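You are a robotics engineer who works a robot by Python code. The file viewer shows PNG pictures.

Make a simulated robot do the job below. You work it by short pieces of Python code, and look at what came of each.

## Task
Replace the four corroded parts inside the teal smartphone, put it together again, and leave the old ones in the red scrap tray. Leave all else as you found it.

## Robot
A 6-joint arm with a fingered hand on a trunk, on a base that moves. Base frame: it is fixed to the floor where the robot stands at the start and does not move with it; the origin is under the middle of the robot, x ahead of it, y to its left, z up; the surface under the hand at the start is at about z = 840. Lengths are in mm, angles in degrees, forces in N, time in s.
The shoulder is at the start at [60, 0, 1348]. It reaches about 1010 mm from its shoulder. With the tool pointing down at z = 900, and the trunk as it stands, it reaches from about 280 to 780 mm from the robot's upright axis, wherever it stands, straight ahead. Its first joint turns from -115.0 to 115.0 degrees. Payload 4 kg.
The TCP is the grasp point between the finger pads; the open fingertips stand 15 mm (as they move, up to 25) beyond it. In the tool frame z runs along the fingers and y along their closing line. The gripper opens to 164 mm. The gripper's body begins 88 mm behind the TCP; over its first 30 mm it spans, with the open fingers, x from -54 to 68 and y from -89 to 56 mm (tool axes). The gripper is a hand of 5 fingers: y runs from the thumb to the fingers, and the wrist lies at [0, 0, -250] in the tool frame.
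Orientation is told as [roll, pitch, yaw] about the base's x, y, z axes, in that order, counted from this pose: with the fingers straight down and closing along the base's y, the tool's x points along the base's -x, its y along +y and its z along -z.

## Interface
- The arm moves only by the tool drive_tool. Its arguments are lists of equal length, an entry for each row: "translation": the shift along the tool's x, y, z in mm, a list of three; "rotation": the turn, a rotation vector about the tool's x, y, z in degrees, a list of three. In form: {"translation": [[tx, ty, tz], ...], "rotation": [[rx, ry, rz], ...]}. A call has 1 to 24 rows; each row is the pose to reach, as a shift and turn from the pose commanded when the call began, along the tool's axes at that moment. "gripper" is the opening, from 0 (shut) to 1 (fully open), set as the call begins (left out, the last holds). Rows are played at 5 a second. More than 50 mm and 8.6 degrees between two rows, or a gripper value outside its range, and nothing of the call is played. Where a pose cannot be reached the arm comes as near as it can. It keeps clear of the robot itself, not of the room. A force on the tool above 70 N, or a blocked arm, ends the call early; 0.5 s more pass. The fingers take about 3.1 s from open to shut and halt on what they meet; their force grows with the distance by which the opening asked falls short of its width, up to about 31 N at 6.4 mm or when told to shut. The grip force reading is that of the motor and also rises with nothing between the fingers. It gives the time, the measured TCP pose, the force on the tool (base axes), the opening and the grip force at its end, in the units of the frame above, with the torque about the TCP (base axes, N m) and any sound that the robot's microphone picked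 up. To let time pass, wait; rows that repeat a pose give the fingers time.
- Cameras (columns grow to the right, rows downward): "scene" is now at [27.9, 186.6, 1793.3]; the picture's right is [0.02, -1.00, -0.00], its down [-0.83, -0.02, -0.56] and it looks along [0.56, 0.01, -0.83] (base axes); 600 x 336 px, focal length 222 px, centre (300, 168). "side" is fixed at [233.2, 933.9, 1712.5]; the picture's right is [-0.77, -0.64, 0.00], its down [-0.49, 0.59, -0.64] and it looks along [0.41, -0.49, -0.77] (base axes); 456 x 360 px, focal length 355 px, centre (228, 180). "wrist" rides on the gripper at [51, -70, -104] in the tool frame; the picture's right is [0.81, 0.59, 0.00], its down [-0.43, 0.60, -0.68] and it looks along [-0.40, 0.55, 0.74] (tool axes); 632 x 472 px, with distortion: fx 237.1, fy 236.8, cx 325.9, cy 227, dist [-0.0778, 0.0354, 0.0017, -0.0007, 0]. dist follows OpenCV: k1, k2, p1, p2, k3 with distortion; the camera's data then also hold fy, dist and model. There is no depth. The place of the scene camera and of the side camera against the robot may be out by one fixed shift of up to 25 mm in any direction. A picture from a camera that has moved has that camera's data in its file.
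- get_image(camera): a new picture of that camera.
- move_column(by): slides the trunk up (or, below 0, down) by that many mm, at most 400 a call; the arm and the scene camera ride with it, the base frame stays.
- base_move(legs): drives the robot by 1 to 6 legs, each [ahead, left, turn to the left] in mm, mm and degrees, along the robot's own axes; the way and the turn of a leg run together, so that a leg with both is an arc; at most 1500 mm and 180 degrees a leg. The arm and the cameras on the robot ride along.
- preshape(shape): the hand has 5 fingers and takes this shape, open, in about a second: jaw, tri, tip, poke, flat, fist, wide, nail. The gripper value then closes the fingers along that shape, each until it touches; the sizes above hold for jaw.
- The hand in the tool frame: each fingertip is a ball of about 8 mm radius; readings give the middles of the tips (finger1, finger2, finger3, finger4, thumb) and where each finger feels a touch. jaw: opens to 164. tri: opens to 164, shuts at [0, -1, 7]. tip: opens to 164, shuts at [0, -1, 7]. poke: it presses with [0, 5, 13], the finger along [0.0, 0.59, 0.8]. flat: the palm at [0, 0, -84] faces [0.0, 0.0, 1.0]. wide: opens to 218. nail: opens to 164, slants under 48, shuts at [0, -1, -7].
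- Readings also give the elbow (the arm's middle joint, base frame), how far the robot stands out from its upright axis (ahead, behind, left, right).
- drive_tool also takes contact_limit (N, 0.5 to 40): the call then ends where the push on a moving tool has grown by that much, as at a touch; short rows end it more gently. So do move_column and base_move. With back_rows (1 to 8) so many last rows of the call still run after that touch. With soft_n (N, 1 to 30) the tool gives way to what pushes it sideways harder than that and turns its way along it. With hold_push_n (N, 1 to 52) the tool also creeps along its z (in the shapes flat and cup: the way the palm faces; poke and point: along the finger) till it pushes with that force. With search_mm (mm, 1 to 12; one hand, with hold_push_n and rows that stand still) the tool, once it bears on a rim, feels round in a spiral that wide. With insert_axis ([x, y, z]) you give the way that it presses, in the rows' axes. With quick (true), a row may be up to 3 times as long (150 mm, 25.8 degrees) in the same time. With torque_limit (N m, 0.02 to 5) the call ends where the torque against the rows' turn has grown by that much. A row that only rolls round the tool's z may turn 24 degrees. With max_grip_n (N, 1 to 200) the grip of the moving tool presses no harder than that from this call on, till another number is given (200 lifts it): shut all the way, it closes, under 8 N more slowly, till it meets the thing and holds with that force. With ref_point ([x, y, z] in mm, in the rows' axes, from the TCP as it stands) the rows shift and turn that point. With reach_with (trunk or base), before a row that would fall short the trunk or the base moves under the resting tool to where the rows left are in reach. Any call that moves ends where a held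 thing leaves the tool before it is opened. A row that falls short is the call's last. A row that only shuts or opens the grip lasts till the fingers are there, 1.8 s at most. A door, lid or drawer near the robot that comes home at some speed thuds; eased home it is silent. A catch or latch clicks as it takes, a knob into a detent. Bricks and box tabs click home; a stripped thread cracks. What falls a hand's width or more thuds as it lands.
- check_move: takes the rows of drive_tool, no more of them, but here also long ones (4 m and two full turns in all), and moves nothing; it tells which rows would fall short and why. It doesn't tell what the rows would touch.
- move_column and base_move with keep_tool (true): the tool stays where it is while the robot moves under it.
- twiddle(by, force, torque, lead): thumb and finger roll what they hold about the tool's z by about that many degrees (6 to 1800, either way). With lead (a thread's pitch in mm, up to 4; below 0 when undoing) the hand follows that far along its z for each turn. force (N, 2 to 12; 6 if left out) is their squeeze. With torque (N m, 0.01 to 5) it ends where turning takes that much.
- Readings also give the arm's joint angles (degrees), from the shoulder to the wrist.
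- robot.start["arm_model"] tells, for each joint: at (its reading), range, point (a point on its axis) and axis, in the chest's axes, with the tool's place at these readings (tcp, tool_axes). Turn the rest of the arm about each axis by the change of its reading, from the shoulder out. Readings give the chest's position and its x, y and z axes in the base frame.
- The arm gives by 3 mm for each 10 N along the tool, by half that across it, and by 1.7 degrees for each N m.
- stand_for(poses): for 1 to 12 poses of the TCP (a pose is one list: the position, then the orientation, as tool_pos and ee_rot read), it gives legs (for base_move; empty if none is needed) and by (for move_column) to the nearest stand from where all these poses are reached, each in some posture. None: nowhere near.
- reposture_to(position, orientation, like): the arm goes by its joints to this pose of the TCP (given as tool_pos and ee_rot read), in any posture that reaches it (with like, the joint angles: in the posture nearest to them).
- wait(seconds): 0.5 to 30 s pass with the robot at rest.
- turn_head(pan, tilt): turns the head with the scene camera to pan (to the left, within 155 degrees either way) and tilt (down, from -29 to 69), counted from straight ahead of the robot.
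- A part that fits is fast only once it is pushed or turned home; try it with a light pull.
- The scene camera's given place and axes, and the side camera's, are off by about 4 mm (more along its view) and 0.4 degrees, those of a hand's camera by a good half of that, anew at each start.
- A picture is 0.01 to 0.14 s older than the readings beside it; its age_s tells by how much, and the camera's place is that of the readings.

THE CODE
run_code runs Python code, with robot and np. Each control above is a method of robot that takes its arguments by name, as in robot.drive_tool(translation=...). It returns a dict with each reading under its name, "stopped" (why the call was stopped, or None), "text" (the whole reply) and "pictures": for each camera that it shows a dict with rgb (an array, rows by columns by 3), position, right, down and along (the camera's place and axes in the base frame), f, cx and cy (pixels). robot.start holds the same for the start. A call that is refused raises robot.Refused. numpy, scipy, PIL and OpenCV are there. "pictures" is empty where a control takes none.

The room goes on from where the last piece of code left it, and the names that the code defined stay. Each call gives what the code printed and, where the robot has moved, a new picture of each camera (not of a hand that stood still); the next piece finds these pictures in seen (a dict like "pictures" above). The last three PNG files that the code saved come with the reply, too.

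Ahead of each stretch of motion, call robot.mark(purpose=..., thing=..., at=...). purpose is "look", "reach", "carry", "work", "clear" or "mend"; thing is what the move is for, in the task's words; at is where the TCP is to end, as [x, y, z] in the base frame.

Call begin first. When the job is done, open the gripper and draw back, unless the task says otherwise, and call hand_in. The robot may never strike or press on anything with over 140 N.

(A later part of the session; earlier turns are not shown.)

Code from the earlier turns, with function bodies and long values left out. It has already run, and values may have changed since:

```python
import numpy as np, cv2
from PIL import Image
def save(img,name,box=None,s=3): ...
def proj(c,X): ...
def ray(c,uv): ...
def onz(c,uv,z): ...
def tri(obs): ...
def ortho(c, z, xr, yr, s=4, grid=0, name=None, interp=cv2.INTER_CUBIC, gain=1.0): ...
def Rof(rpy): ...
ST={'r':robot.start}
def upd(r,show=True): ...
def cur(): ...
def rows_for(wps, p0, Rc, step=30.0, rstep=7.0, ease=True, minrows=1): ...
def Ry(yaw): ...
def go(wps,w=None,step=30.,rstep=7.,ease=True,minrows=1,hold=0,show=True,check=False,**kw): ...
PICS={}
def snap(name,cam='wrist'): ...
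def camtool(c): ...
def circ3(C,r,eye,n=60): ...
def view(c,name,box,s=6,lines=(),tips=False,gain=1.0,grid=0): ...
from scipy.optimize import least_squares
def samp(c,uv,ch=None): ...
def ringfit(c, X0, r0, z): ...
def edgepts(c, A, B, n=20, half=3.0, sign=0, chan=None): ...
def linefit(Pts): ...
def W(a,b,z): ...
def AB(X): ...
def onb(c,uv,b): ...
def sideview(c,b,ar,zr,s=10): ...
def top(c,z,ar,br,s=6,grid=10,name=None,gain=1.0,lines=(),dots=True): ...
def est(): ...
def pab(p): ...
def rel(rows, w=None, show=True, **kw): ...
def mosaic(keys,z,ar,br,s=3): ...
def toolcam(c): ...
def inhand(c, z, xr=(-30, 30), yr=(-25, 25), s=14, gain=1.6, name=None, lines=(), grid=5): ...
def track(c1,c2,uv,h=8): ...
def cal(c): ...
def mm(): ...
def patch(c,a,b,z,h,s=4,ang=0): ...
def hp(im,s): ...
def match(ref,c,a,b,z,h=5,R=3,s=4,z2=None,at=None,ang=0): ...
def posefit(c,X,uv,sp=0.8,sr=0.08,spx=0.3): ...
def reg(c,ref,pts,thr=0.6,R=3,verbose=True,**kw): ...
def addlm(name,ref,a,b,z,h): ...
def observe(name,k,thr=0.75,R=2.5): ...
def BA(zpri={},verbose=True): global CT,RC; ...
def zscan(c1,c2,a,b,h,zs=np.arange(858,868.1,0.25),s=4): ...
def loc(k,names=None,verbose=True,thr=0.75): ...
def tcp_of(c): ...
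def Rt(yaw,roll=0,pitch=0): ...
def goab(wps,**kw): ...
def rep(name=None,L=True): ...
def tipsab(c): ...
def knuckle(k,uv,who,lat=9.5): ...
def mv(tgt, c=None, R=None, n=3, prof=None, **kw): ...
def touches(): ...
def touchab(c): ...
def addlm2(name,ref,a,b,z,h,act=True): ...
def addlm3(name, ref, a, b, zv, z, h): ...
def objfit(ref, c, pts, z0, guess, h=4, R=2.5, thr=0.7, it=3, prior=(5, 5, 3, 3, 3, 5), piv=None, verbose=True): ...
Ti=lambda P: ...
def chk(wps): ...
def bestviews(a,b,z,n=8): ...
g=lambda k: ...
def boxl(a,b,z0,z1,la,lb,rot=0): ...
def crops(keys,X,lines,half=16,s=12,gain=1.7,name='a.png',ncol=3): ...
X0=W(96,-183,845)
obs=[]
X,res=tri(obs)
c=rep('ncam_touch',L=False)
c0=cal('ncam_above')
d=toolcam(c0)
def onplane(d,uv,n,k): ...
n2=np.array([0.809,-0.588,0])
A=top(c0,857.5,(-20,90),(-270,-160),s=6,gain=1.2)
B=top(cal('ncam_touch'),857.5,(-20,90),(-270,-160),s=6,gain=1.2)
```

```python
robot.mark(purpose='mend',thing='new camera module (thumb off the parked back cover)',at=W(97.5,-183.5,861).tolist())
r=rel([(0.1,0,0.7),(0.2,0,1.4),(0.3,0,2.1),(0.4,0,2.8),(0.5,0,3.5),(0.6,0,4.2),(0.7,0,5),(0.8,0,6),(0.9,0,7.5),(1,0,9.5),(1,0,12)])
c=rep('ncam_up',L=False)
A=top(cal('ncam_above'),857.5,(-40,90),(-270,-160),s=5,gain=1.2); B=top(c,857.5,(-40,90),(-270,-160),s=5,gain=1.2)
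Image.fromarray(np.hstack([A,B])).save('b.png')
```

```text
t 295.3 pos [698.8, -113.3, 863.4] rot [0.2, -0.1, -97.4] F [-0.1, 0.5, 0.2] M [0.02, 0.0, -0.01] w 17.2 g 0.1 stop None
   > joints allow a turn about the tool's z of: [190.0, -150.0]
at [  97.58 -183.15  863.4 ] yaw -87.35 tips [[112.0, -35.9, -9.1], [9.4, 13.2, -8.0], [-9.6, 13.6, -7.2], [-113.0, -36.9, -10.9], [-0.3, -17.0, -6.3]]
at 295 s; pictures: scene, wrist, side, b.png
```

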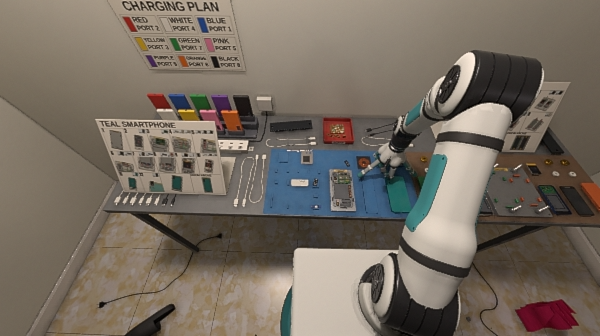

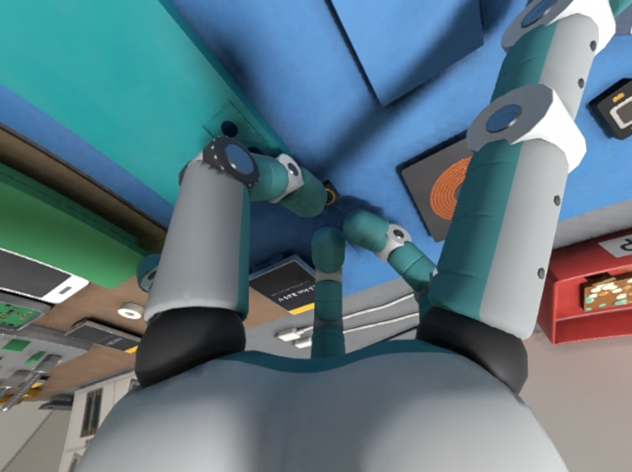

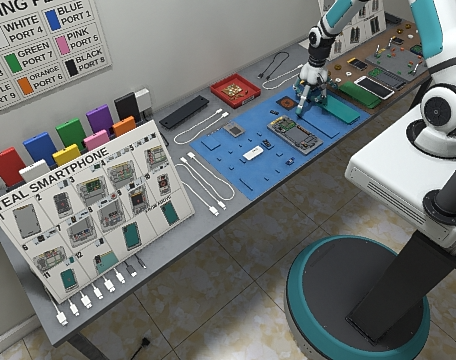

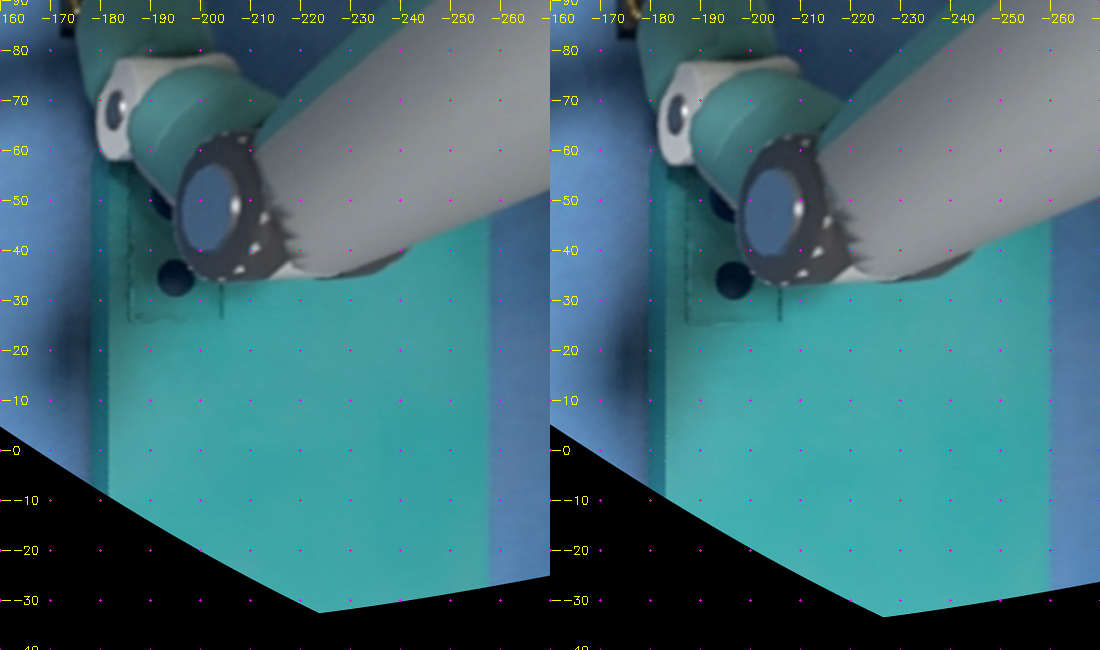

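```python
robot.mark(purpose='reach',thing='new camera module',at=W(96.8,-185,844).tolist())
r=goab([(97,-184.5,862,-160),(96.8,-185.1,855,-173.5)],w=17,step=40,rstep=8)
c=rep('ncam_above2',L=False)
A=top(c,846.6,(60,120),(-225,-160),s=12,gain=1.8,grid=5,lines=[np.array([pab(p) for p in boxl(96.6,-183.4,841.5,846.3,14,14,2.5)[1]])])
Image.fromarray(A).save('a.png'); print(tipsab(c))
```

```text
t 298.4 pos [698.4, -115.1, 854.5] rot [0.2, -0.2, 176.2] F [-0.2, 0.1, -0.2] M [0.0, -0.01, 0.02] w 17.2 g 0.0 stop None
   > joints allow a turn about the tool's z of: [100.0, -240.0]
at [  97.5 -185.   854.5] yaw -173.75 tips [[112.0, -35.9, -9.1], [9.4, 13.2, -8.0], [-9.4, 12.7, -7.2], [-113.0, -36.9, -10.9], [-0.3, -17.0, -6.3]]
[[ 204.95 -137.08  863.08]
 [ 108.3  -197.06  862.51]
 [  89.56 -198.62  861.78]
 [ -18.81 -160.58  865.67]
 [  95.37 -168.11  860.74]]
at 298 s; pictures: scene, wrist, side, a.png
```

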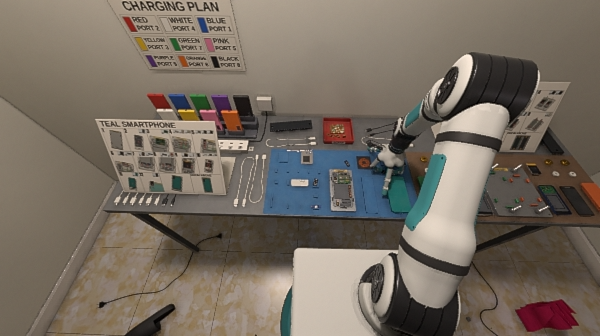

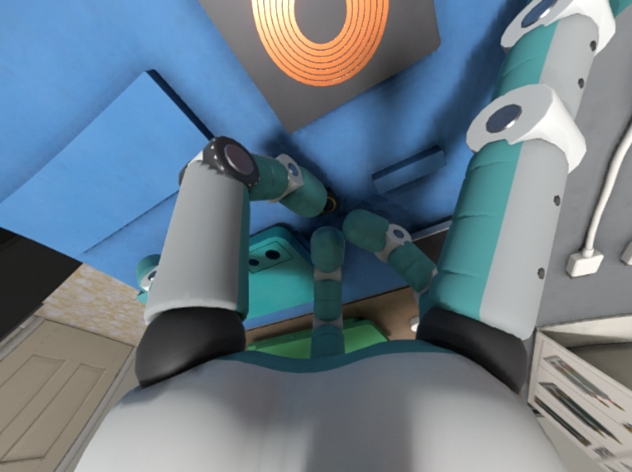

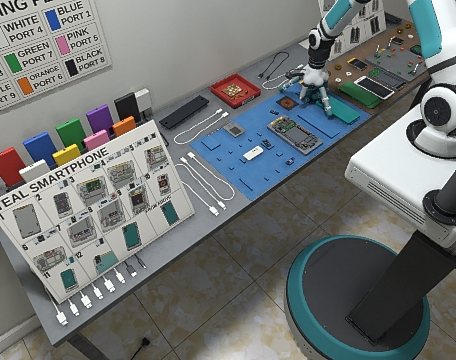

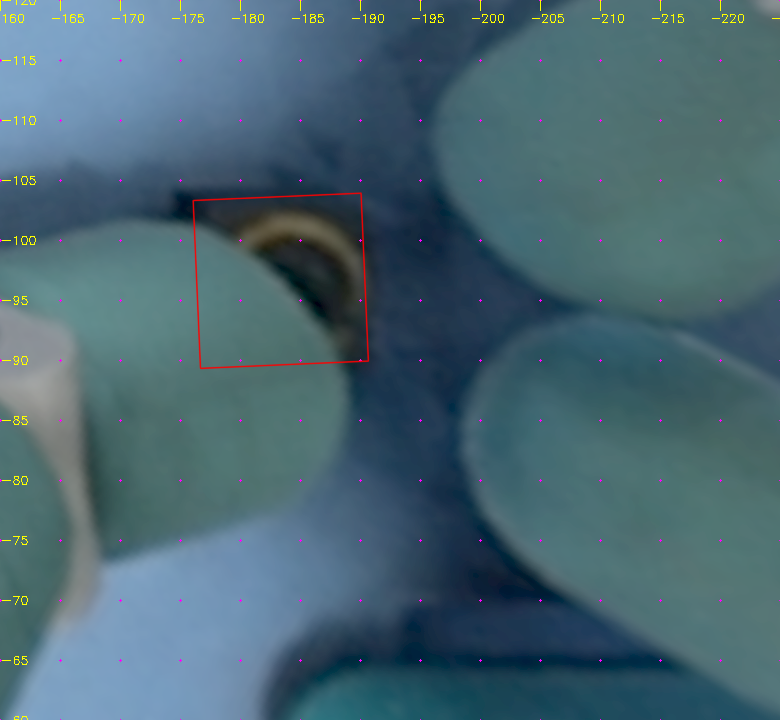

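```python
r=mv((96.9,-185.4,844.8),c,R=Rt(-173.75),prof=[(0.7,0.4),(1,0.75),(1,0.92),(1,1)],contact_limit=2.0)
c=rep('ncam_touch2',L=False); touchab(c)
A=top(c,847.2,(75,120),(-205,-160),s=14,gain=1.9,grid=5,lines=[np.array([pab(p) for p in boxl(96.5,-183.8,841.5,847.2,14,14,2.5)[1]])])
Image.fromarray(A).save('a.png'); print(tipsab(c))
```

```text
cmd d [-0.6 -0.4 -9.7]
t 299.7 pos [696.3, -116.2, 845.4] rot [-0.2, 0.1, 176.3] F [0.7, -0.1, 1.5] M [0.02, -0.04, -0.02] w 17.2 g 0.2 stop None
   > joints allow a turn about the tool's z of: [100.0, -240.0]
at [  95.62 -186.45  845.4 ] yaw -173.65 tips [[112.0, -35.9, -9.1], [9.4, 13.2, -8.0], [-9.4, 12.7, -7.2], [-113.0, -36.9, -10.9], [-0.3, -17.0, -6.3]]
[[ 202.95 -138.41  854.82]
 [ 106.41 -198.55  853.37]
 [  87.67 -200.13  852.54]
 [ -20.78 -162.31  856.23]
 [  93.44 -169.61  851.76]]
at 300 s; pictures: scene, wrist, side, a.png
```

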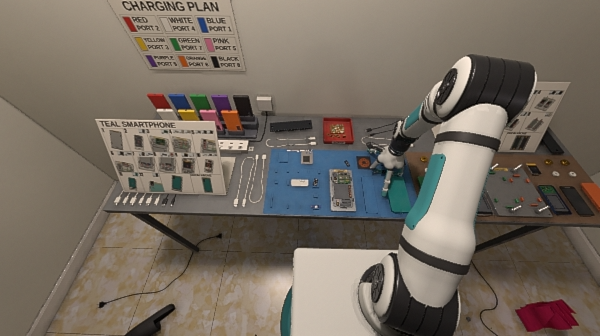

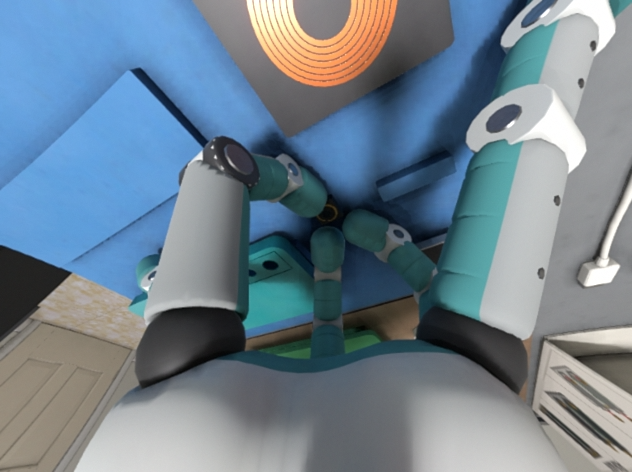

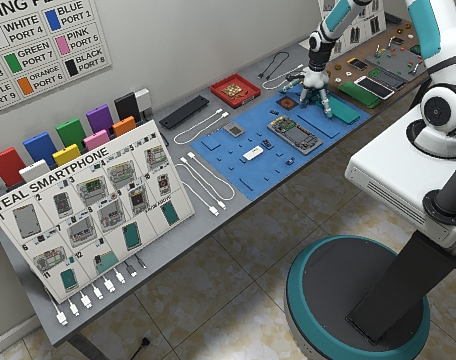

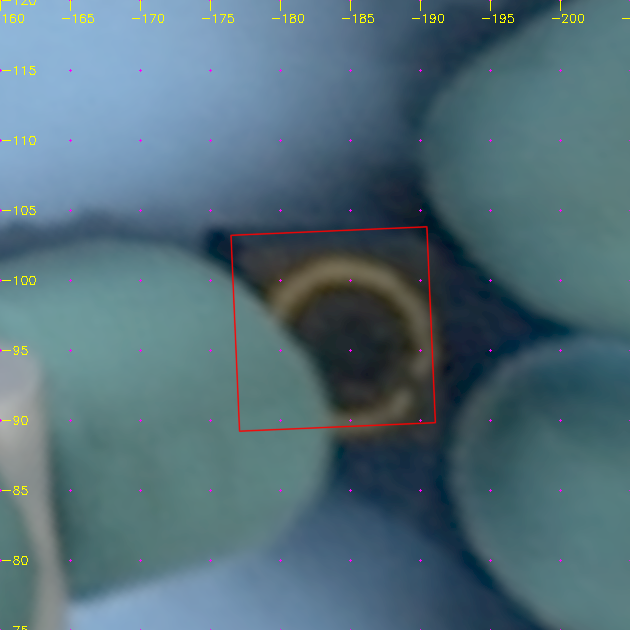

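```python
def ringfit(c,z,a0,b0,r0=5.4,s=10,verbose=False):
    # ridge of 'gold' along rays round (a0,b0) on height z
    for it in range(2):
        P=[]
        for t in np.radians(np.arange(0,360,8)):
            rr=np.arange(r0-2,r0+2.01,0.1); X=np.array([W(a0+q*np.cos(t),b0+q*np.sin(t),z) for q in rr])
            uv=proj(c,X).astype(np.float32); v=cv2.remap(c['rgb'].astype(np.float32),uv[None,:,0]-.5,uv[None,:,1]-.5,cv2.INTER_CUBIC)[0]
            gold=v[:,0]+0.3*v[:,1]-0.6*v[:,2]; i=gold.argmax()
            if 5<i<len(rr)-6 and v[i,0]>v[i,2]+6 and gold[i]-max(gold[:i].min(),gold[i:].min())>8:
                w=np.clip(gold-(gold[i]+max(gold[:i].min(),gold[i:].min()))/2,0,None); w[np.abs(rr-rr[i])>1]=0; q=(w*rr).sum()/w.sum(); P.append((a0+q*np.cos(t),b0+q*np.sin(t)))
        P=np.array(P)
        o=least_squares(lambda x:np.r_[np.hypot(P[:,0]-x[0],P[:,1]-x[1])-x[2],(x[2]-r0)*1.0],[a0,b0,r0],loss='cauchy',f_scale=0.15); a0,b0=o.x[:2]
    if verbose: print(len(P),o.x.round(2),np.std(o.fun).round(2))
    return o.x
obs=[]
for k,gs in {'ncam_above':(97.3,-183.7),'ncam_touch':(97.3,-184.3),'ncam_up':(97,-184.5),'ncam_above2':(96.4,-184),'ncam_touch2':(95.4,-184.9)}.items():
    c=cal(k); x=ringfit(c,847.2,*gs,verbose=True); obs.append((c,proj(c,W(x[0],x[1],847.2))))
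X,res=tri(obs); print(pab(X),res)
```

```text
16 [  96.63 -184.43    5.95] 0.14
17 [  97.31 -185.1     5.59] 0.06
20 [  96.87 -185.48    5.77] 0.09
14 [  95.98 -183.93    5.49] 0.06
30 [  95.19 -184.73    5.53] 0.07
[  96.05 -184.14  848.37] [array([-0.2,  0.2]), array([ 0.1, -0.9]), array([ 1.1, -0.8]), array([0.3, 1.4]), array([0.8, 0. ])]
at 300 s; pictures: none, as the robot has not moved
```

```python
r=rel([(0,0,-0.2),(0,0,-0.4),(0,0,-0.6)]+[(0,0,-0.6)]*3,w=0,max_grip_n=3)
c=rep('ncam_grip',L=False); touchab(c)
inhand(c,-2,(-20,20),(-20,20),s=16,gain=1.9,name='a.png',lines=[[(-7,-8.6),(7,-8.6),(7,5.4),(-7,5.4),(-7,-8.6)]]); print(tipsab(c))
```

```text
t 301.7 pos [697.8, -115.7, 845.2] rot [-0.3, 0.2, 176.3] F [0.0, -0.3, 2.7] M [0.05, -0.07, 0.02] w 12.3 g 3.6 stop None
   > mean force: [-1.28, 0.25, 3.04]
   > touch: [[104.3, -33.7, 4.5], [6.8, 5.7, -1.6], [-6.2, 5.3, -2.0], [-105.5, -34.0, 3.0], [-2.7, -9.5, -1.6]]
   > joints allow a turn about the tool's z of: [100.0, -240.0]
at [  97.01 -185.69  845.2 ] yaw -173.65 tips [[104.3, -34.5, -3.6], [8.1, 11.2, -6.8], [-7.8, 11.8, -7.4], [-106.2, -34.3, -5.2], [-0.8, -14.1, -8.2]]
  touch f1 [ 196.96 -140.64  841.24] off [0.  0.8 8.1]
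  touch f2 [ 104.4  -190.61  846.79] off [-1.3 -5.5  5.2]
  touch f3 [  91.43 -191.66  847.15] off [ 1.6 -6.5  5.4]
  touch f4 [ -11.59 -163.55  842.01] off [0.7 0.3 8.2]
  touch th [  93.27 -176.56  846.84] off [-1.9  4.6  6.6]
[[ 196.84 -139.89  849.34]
 [ 106.28 -195.96  851.97]
 [  90.54 -198.32  852.51]
 [ -12.35 -163.38  850.21]
 [  94.63 -171.81  853.47]]
at 302 s; pictures: scene, wrist, side, a.png
```

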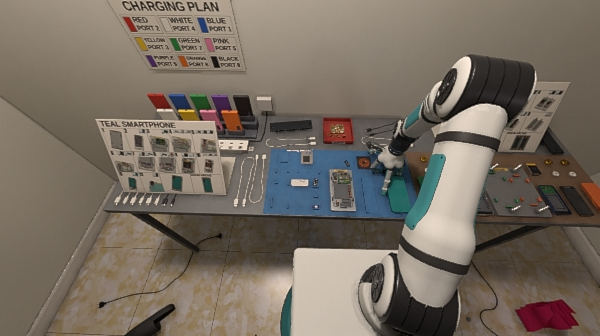

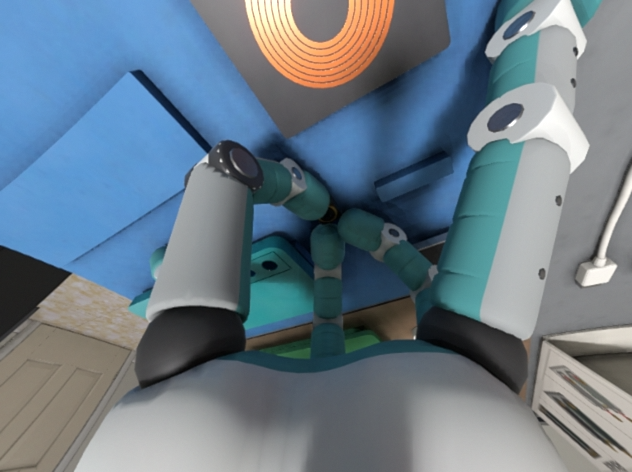

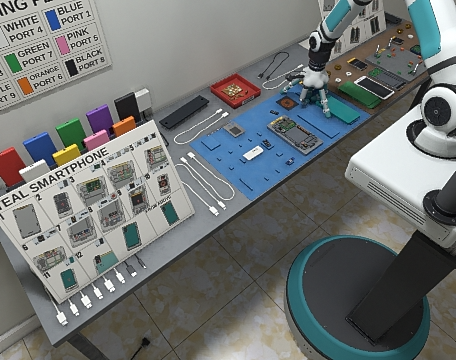

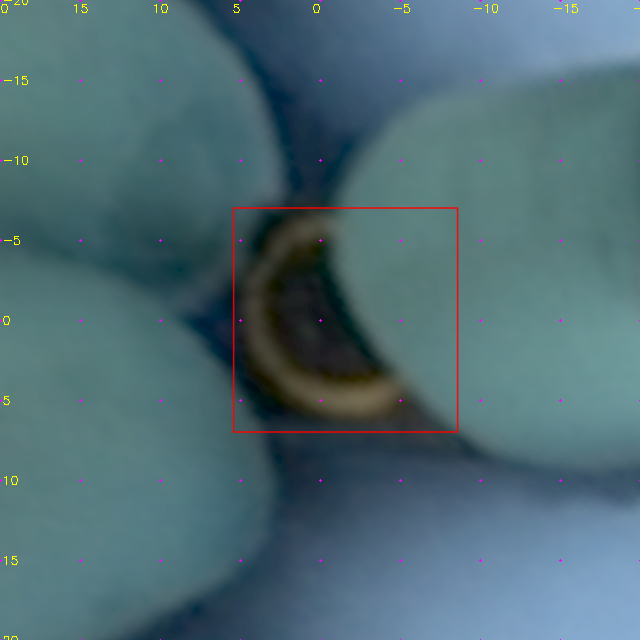

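```python
robot.mark(purpose='carry',thing='new camera module',at=W(62.2,25,862).tolist())
r=rel([(0,0,2),(0,0,6),(0,0,13),(0,0,21),(0,0,28)])
c=rep('ncam_lift',L=False); touchab(c)
inhand(c,-2,(-20,20),(-20,20),s=16,gain=1.9,name='a.png',lines=[[(-7,-8.6),(7,-8.6),(7,5.4),(-7,5.4),(-7,-8.6)]])
print(chk([(90,-120,882,-100),(75,-50,882,0),(62.2,25,875,90)]))
```

```text
t 303.2 pos [696.9, -116.6, 873.6] rot [-0.2, 0.1, 176.3] F [0.1, 0.1, -0.6] M [0.01, 0.0, -0.01] w 11.8 g 2.8 stop None
   > touch: [-, [7.4, 5.2, -1.3], [-6.6, 4.7, -1.8], -, [-3.7, -8.6, -0.7]]
   > joints allow a turn about the tool's z of: [100.0, -240.0]
at [  96.28 -186.73  873.6 ] yaw -173.65 tips [[101.9, -32.6, -1.5], [8.1, 11.2, -6.8], [-7.8, 11.8, -7.4], [-105.6, -33.6, -3.4], [0.3, -13.7, -6.7]]
  touch f2 [ 104.21 -191.09  874.89] off [-0.7 -6.   5.5]
  touch f3 [  90.24 -192.14  875.37] off [ 1.2 -7.1  5.6]
  touch th [  91.65 -178.6   874.32] off [-4.   5.1  6. ]
every row is in reach
fingertips at the last pose, as now bent (base frame): [[715.0, -7.0, 875.0], [688.0, 93.0, 881.0], [691.0, 109.0, 882.0], [752.0, 197.0, 878.0], [714.0, 96.0, 881.0]]
at 303 s; pictures: scene, wrist, side, a.png
```

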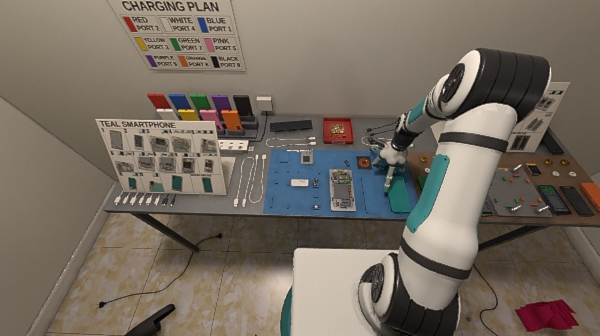

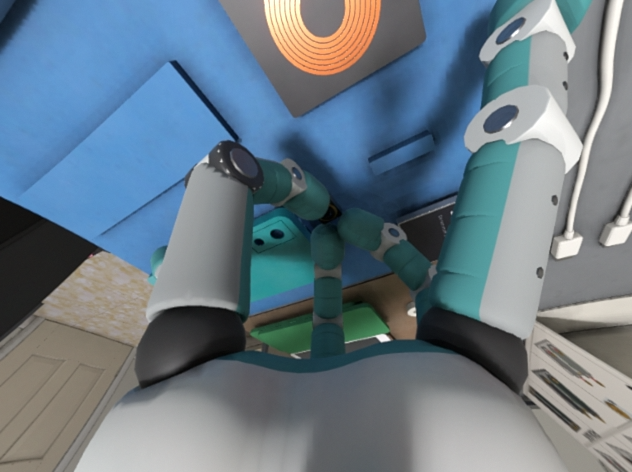

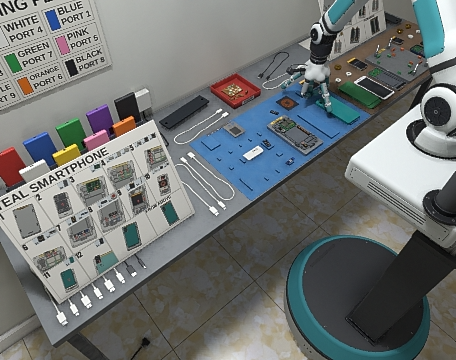

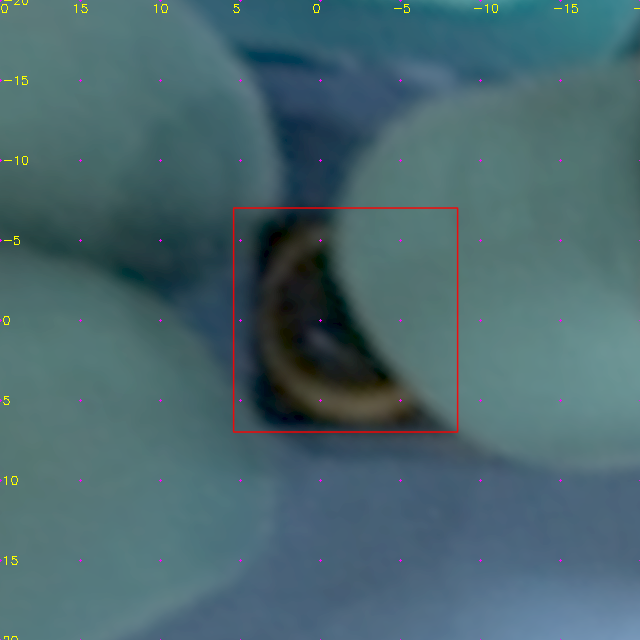

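```python
def avgsnap(name,n=6):
    c=snap(name); acc=c['rgb'].astype(float)
    for i in range(n-1): acc+=robot.get_image(camera='wrist')['pictures']['wrist']['rgb']
    c['rgbf']=acc/n; c['rgb']=np.clip(np.round(acc/n),0,255).astype(np.uint8); return c
avgsnap('ncam_lift',8)
ims=[]
for k in ['ncam_touch2','ncam_grip','ncam_lift']:
    ims.append(view(cal(k),None,(314,192,350,236),13,gain=2.2))
Image.fromarray(np.hstack(ims)).save('a.png')
```

```text
at 303 s; pictures: a.png
```

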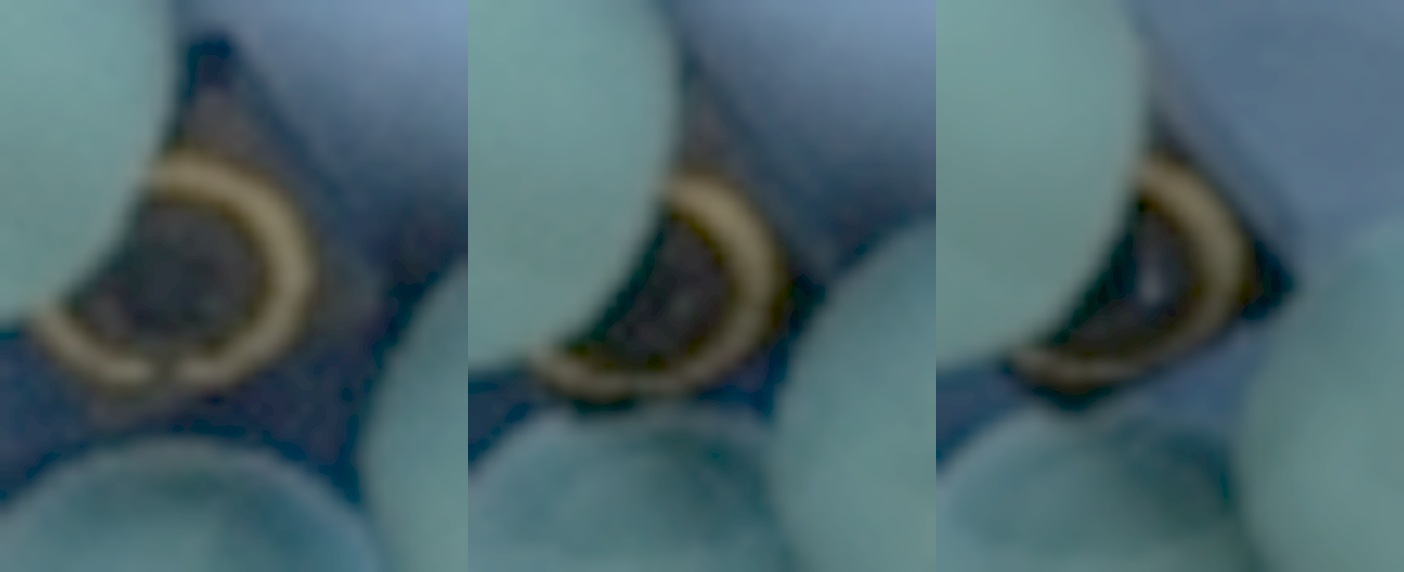

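```python
r=upd(robot.wait(seconds=2))
avgsnap('ncam_lift2',8)
def shift(k1,k2,box):
    A=PICS[k1].get('rgbf',PICS[k1]['rgb']).astype(np.float32); B=PICS[k2].get('rgbf',PICS[k2]['rgb']).astype(np.float32)
    u,v=np.meshgrid(np.arange(box[0],box[2],dtype=np.float32),np.arange(box[1],box[3],dtype=np.float32)); T=A[box[1]:box[3],box[0]:box[2]]
    from scipy.ndimage import map_coordinates
    def f(x):
        S=np.stack([map_coordinates(B[box[1]-8:box[3]+8,box[0]-8:box[2]+8,i],[v-box[1]+8+x[1],u-box[0]+8+x[0]],order=3) for i in range(3)],-1)
        return (S*x[2]+x[3]-T).ravel()
    o=least_squares(f,[0,0,1,0]); return o.x.round(2),np.std(o.fun).round(2)
print(shift('ncam_lift','ncam_lift2',(329,205,340,221)))
ims=[view(cal(k),None,(314,192,350,236),13,gain=2.2) for k in ['ncam_lift','ncam_lift2']]
Image.fromarray(np.hstack(ims)).save('a.png')
```

```text
t 305.2 pos [696.9, -116.6, 873.4] rot [-0.2, 0.1, 176.3] F [-0.1, -0.6, 0.0] M [-0.03, 0.04, 0.05] w 11.0 g 3.3 stop None
   > mean force: [-0.13, -0.07, -0.14]
   > touch: [-, [7.6, 5.8, -0.4], [-7.0, 4.6, -1.6], -, [-2.8, -7.6, 0.9]]
(array([ 0.49, -0.27,  0.93,  0.91]), np.float64(2.85))
at 305 s; pictures: scene, wrist, side, a.png
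```

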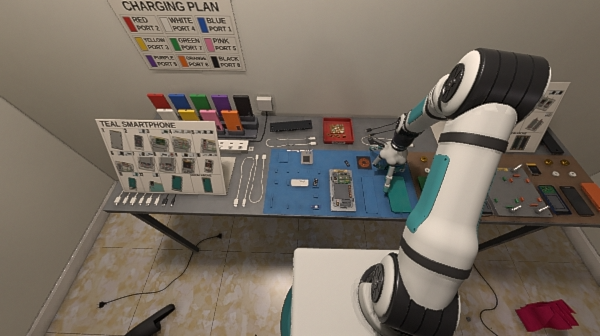

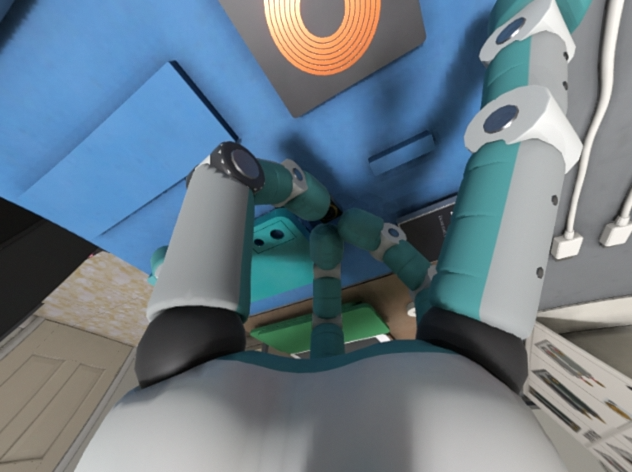

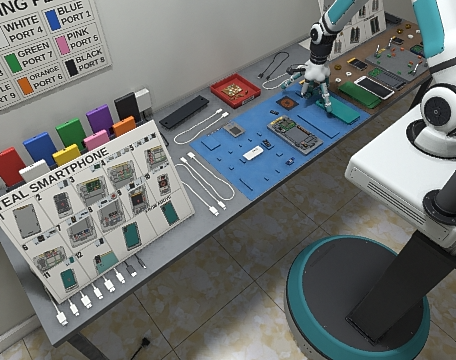

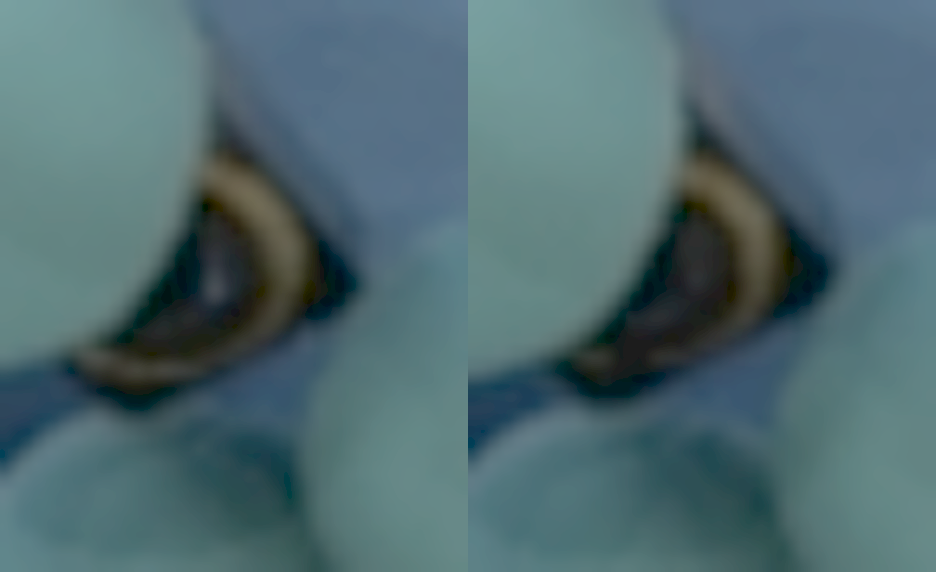

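```python
robot.mark(purpose='mend',thing='new camera module (creeping in the pinch)',at=W(96.3,-186.3,849).tolist())
r=rel([(0,0,-8),(0,0,-17),(0,0,-23),(0,0,-25)],max_grip_n=2)
print(ST['r']['fingertips'])
avgsnap('ncam_low',6)
r=upd(robot.wait(seconds=2)); print(ST['r']['fingertips'])
avgsnap('ncam_low2',6)
print(shift('ncam_low','ncam_low2',(329,205,340,221)))
ims=[view(cal(k),None,(314,192,350,236),12,gain=2.2) for k in ['ncam_lift2','ncam_low','ncam_low2']]
Image.fromarray(np.hstack(ims)).save('a.png')
```

```text
t 306.3 pos [696.9, -115.9, 847.7] rot [-0.2, 0.1, 176.4] F [0.5, 0.9, -0.3] M [0.03, 0.04, -0.01] w 11.4 g 2.1 stop None
   > touch: [-, [6.7, 4.5, 0.3], [-7.1, 5.5, -1.6], -, [1.6, -8.8, 0.3]]
   > joints allow a turn about the tool's z of: [100.0, -240.0]
[[104.1, -34.1, -3.9], [7.8, 11.0, -6.6], [-8.0, 11.5, -7.2], [-103.7, -33.4, -2.5], [0.3, -13.7, -6.7]]
t 308.3 pos [696.9, -115.9, 847.8] rot [-0.2, 0.1, 176.3] F [0.4, 0.0, -0.4] M [-0.04, 0.01, 0.02] w 11.4 g 2.2 stop None
   > mean force: [0.0, 0.11, -0.23]
   > touch: [-, [6.4, 5.2, 0.4], [-6.8, 4.6, -1.9], -, [1.9, -8.3, 0.2]]
[[104.8, -34.7, -4.3], [7.8, 11.0, -6.6], [-8.0, 11.5, -7.2], [-103.7, -33.4, -2.5], [0.3, -13.7, -6.7]]
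(array([0.  , 0.01, 0.99, 0.05]), np.float64(0.58))
at 308 s; pictures: scene, wrist, side, a.png
```

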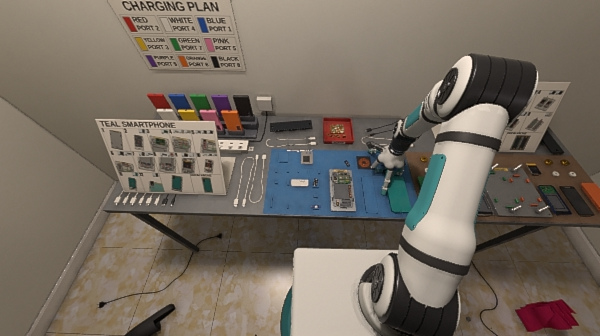

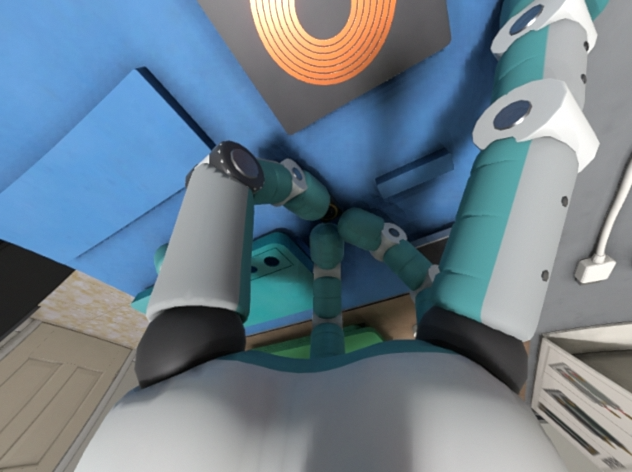

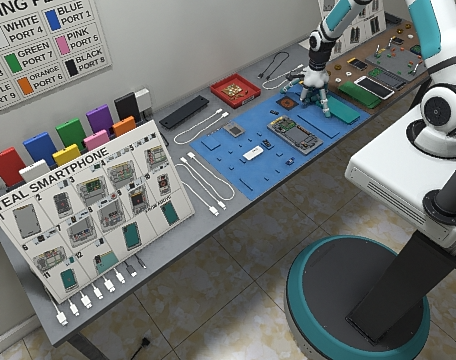

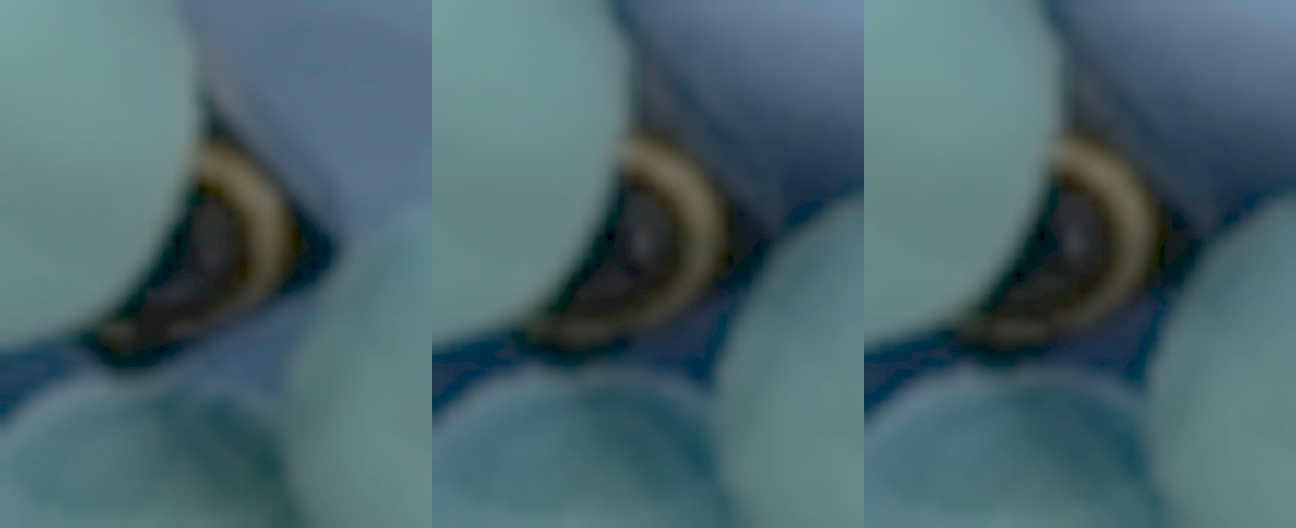

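```python
def ringfit_t(c,z,x0,y0,r0=5.5,verbose=True):
    d=toolcam(c); img=c.get('rgbf',c['rgb']).astype(np.float32)
    for it in range(2):
        P=[]
        for t in np.radians(np.arange(0,360,8)):
            rr=np.arange(r0-2,r0+2.01,0.1); X=np.array([[x0+q*np.cos(t),y0+q*np.sin(t),z] for q in rr])
            uv=proj(d,X).astype(np.float32); v=cv2.remap(img,uv[None,:,0]-.5,uv[None,:,1]-.5,cv2.INTER_CUBIC)[0]
            gold=v[:,0]+0.3*v[:,1]-0.8*v[:,2]; i=gold.argmax(); lo=max(gold[:i+1].min(),gold[i:].min())
            if 5<i<len(rr)-6 and v[i,0]>v[i,2]+2 and gold[i]-lo>3:
                w=np.clip(gold-(gold[i]+lo)/2,0,None); w[np.abs(rr-rr[i])>1]=0; q=(w*rr).sum()/w.sum(); P.append((x0+q*np.cos(t),y0+q*np.sin(t)))
        P=np.array(P)
        o=least_squares(lambda x:np.r_[np.hypot(P[:,0]-x[0],P[:,1]-x[1])-x[2],(x[2]-r0)*3.0],[x0,y0,r0],loss='cauchy',f_scale=0.15); x0,y0=o.x[:2]
    if verbose: print(len(P),o.x.round(2),np.std(o.fun).round(2))
    return o.x,P
for k in ['ncam_touch2','ncam_grip','ncam_lift','ncam_lift2','ncam_low2']:
    print(k,end=' '); ringfit_t(cal(k),-3,0,-2)
ims=[inhand(cal(k),-1.3,(-14,14),(-14,12),s=20,gain=2.4,lines=[[(-7.2,-8.8),(6.8,-8.8),(6.8,5.2),(-7.2,5.2),(-7.2,-8.8)]]) for k in ['ncam_lift2','ncam_low2']]
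Image.fromarray(np.hstack(ims)).save('a.png')
```

```text
ncam_touch2 32 [ 0.34 -2.58  5.47] 0.08
ncam_grip 25 [-0.08 -2.27  5.52] 0.07
ncam_lift 20 [ 0.28 -3.05  5.55] 0.06
ncam_lift2 13 [ 0.66 -3.11  5.5 ] 0.04
ncam_low2 17 [ 0.91 -3.33  5.49] 0.03
at 308 s; pictures: a.png
```

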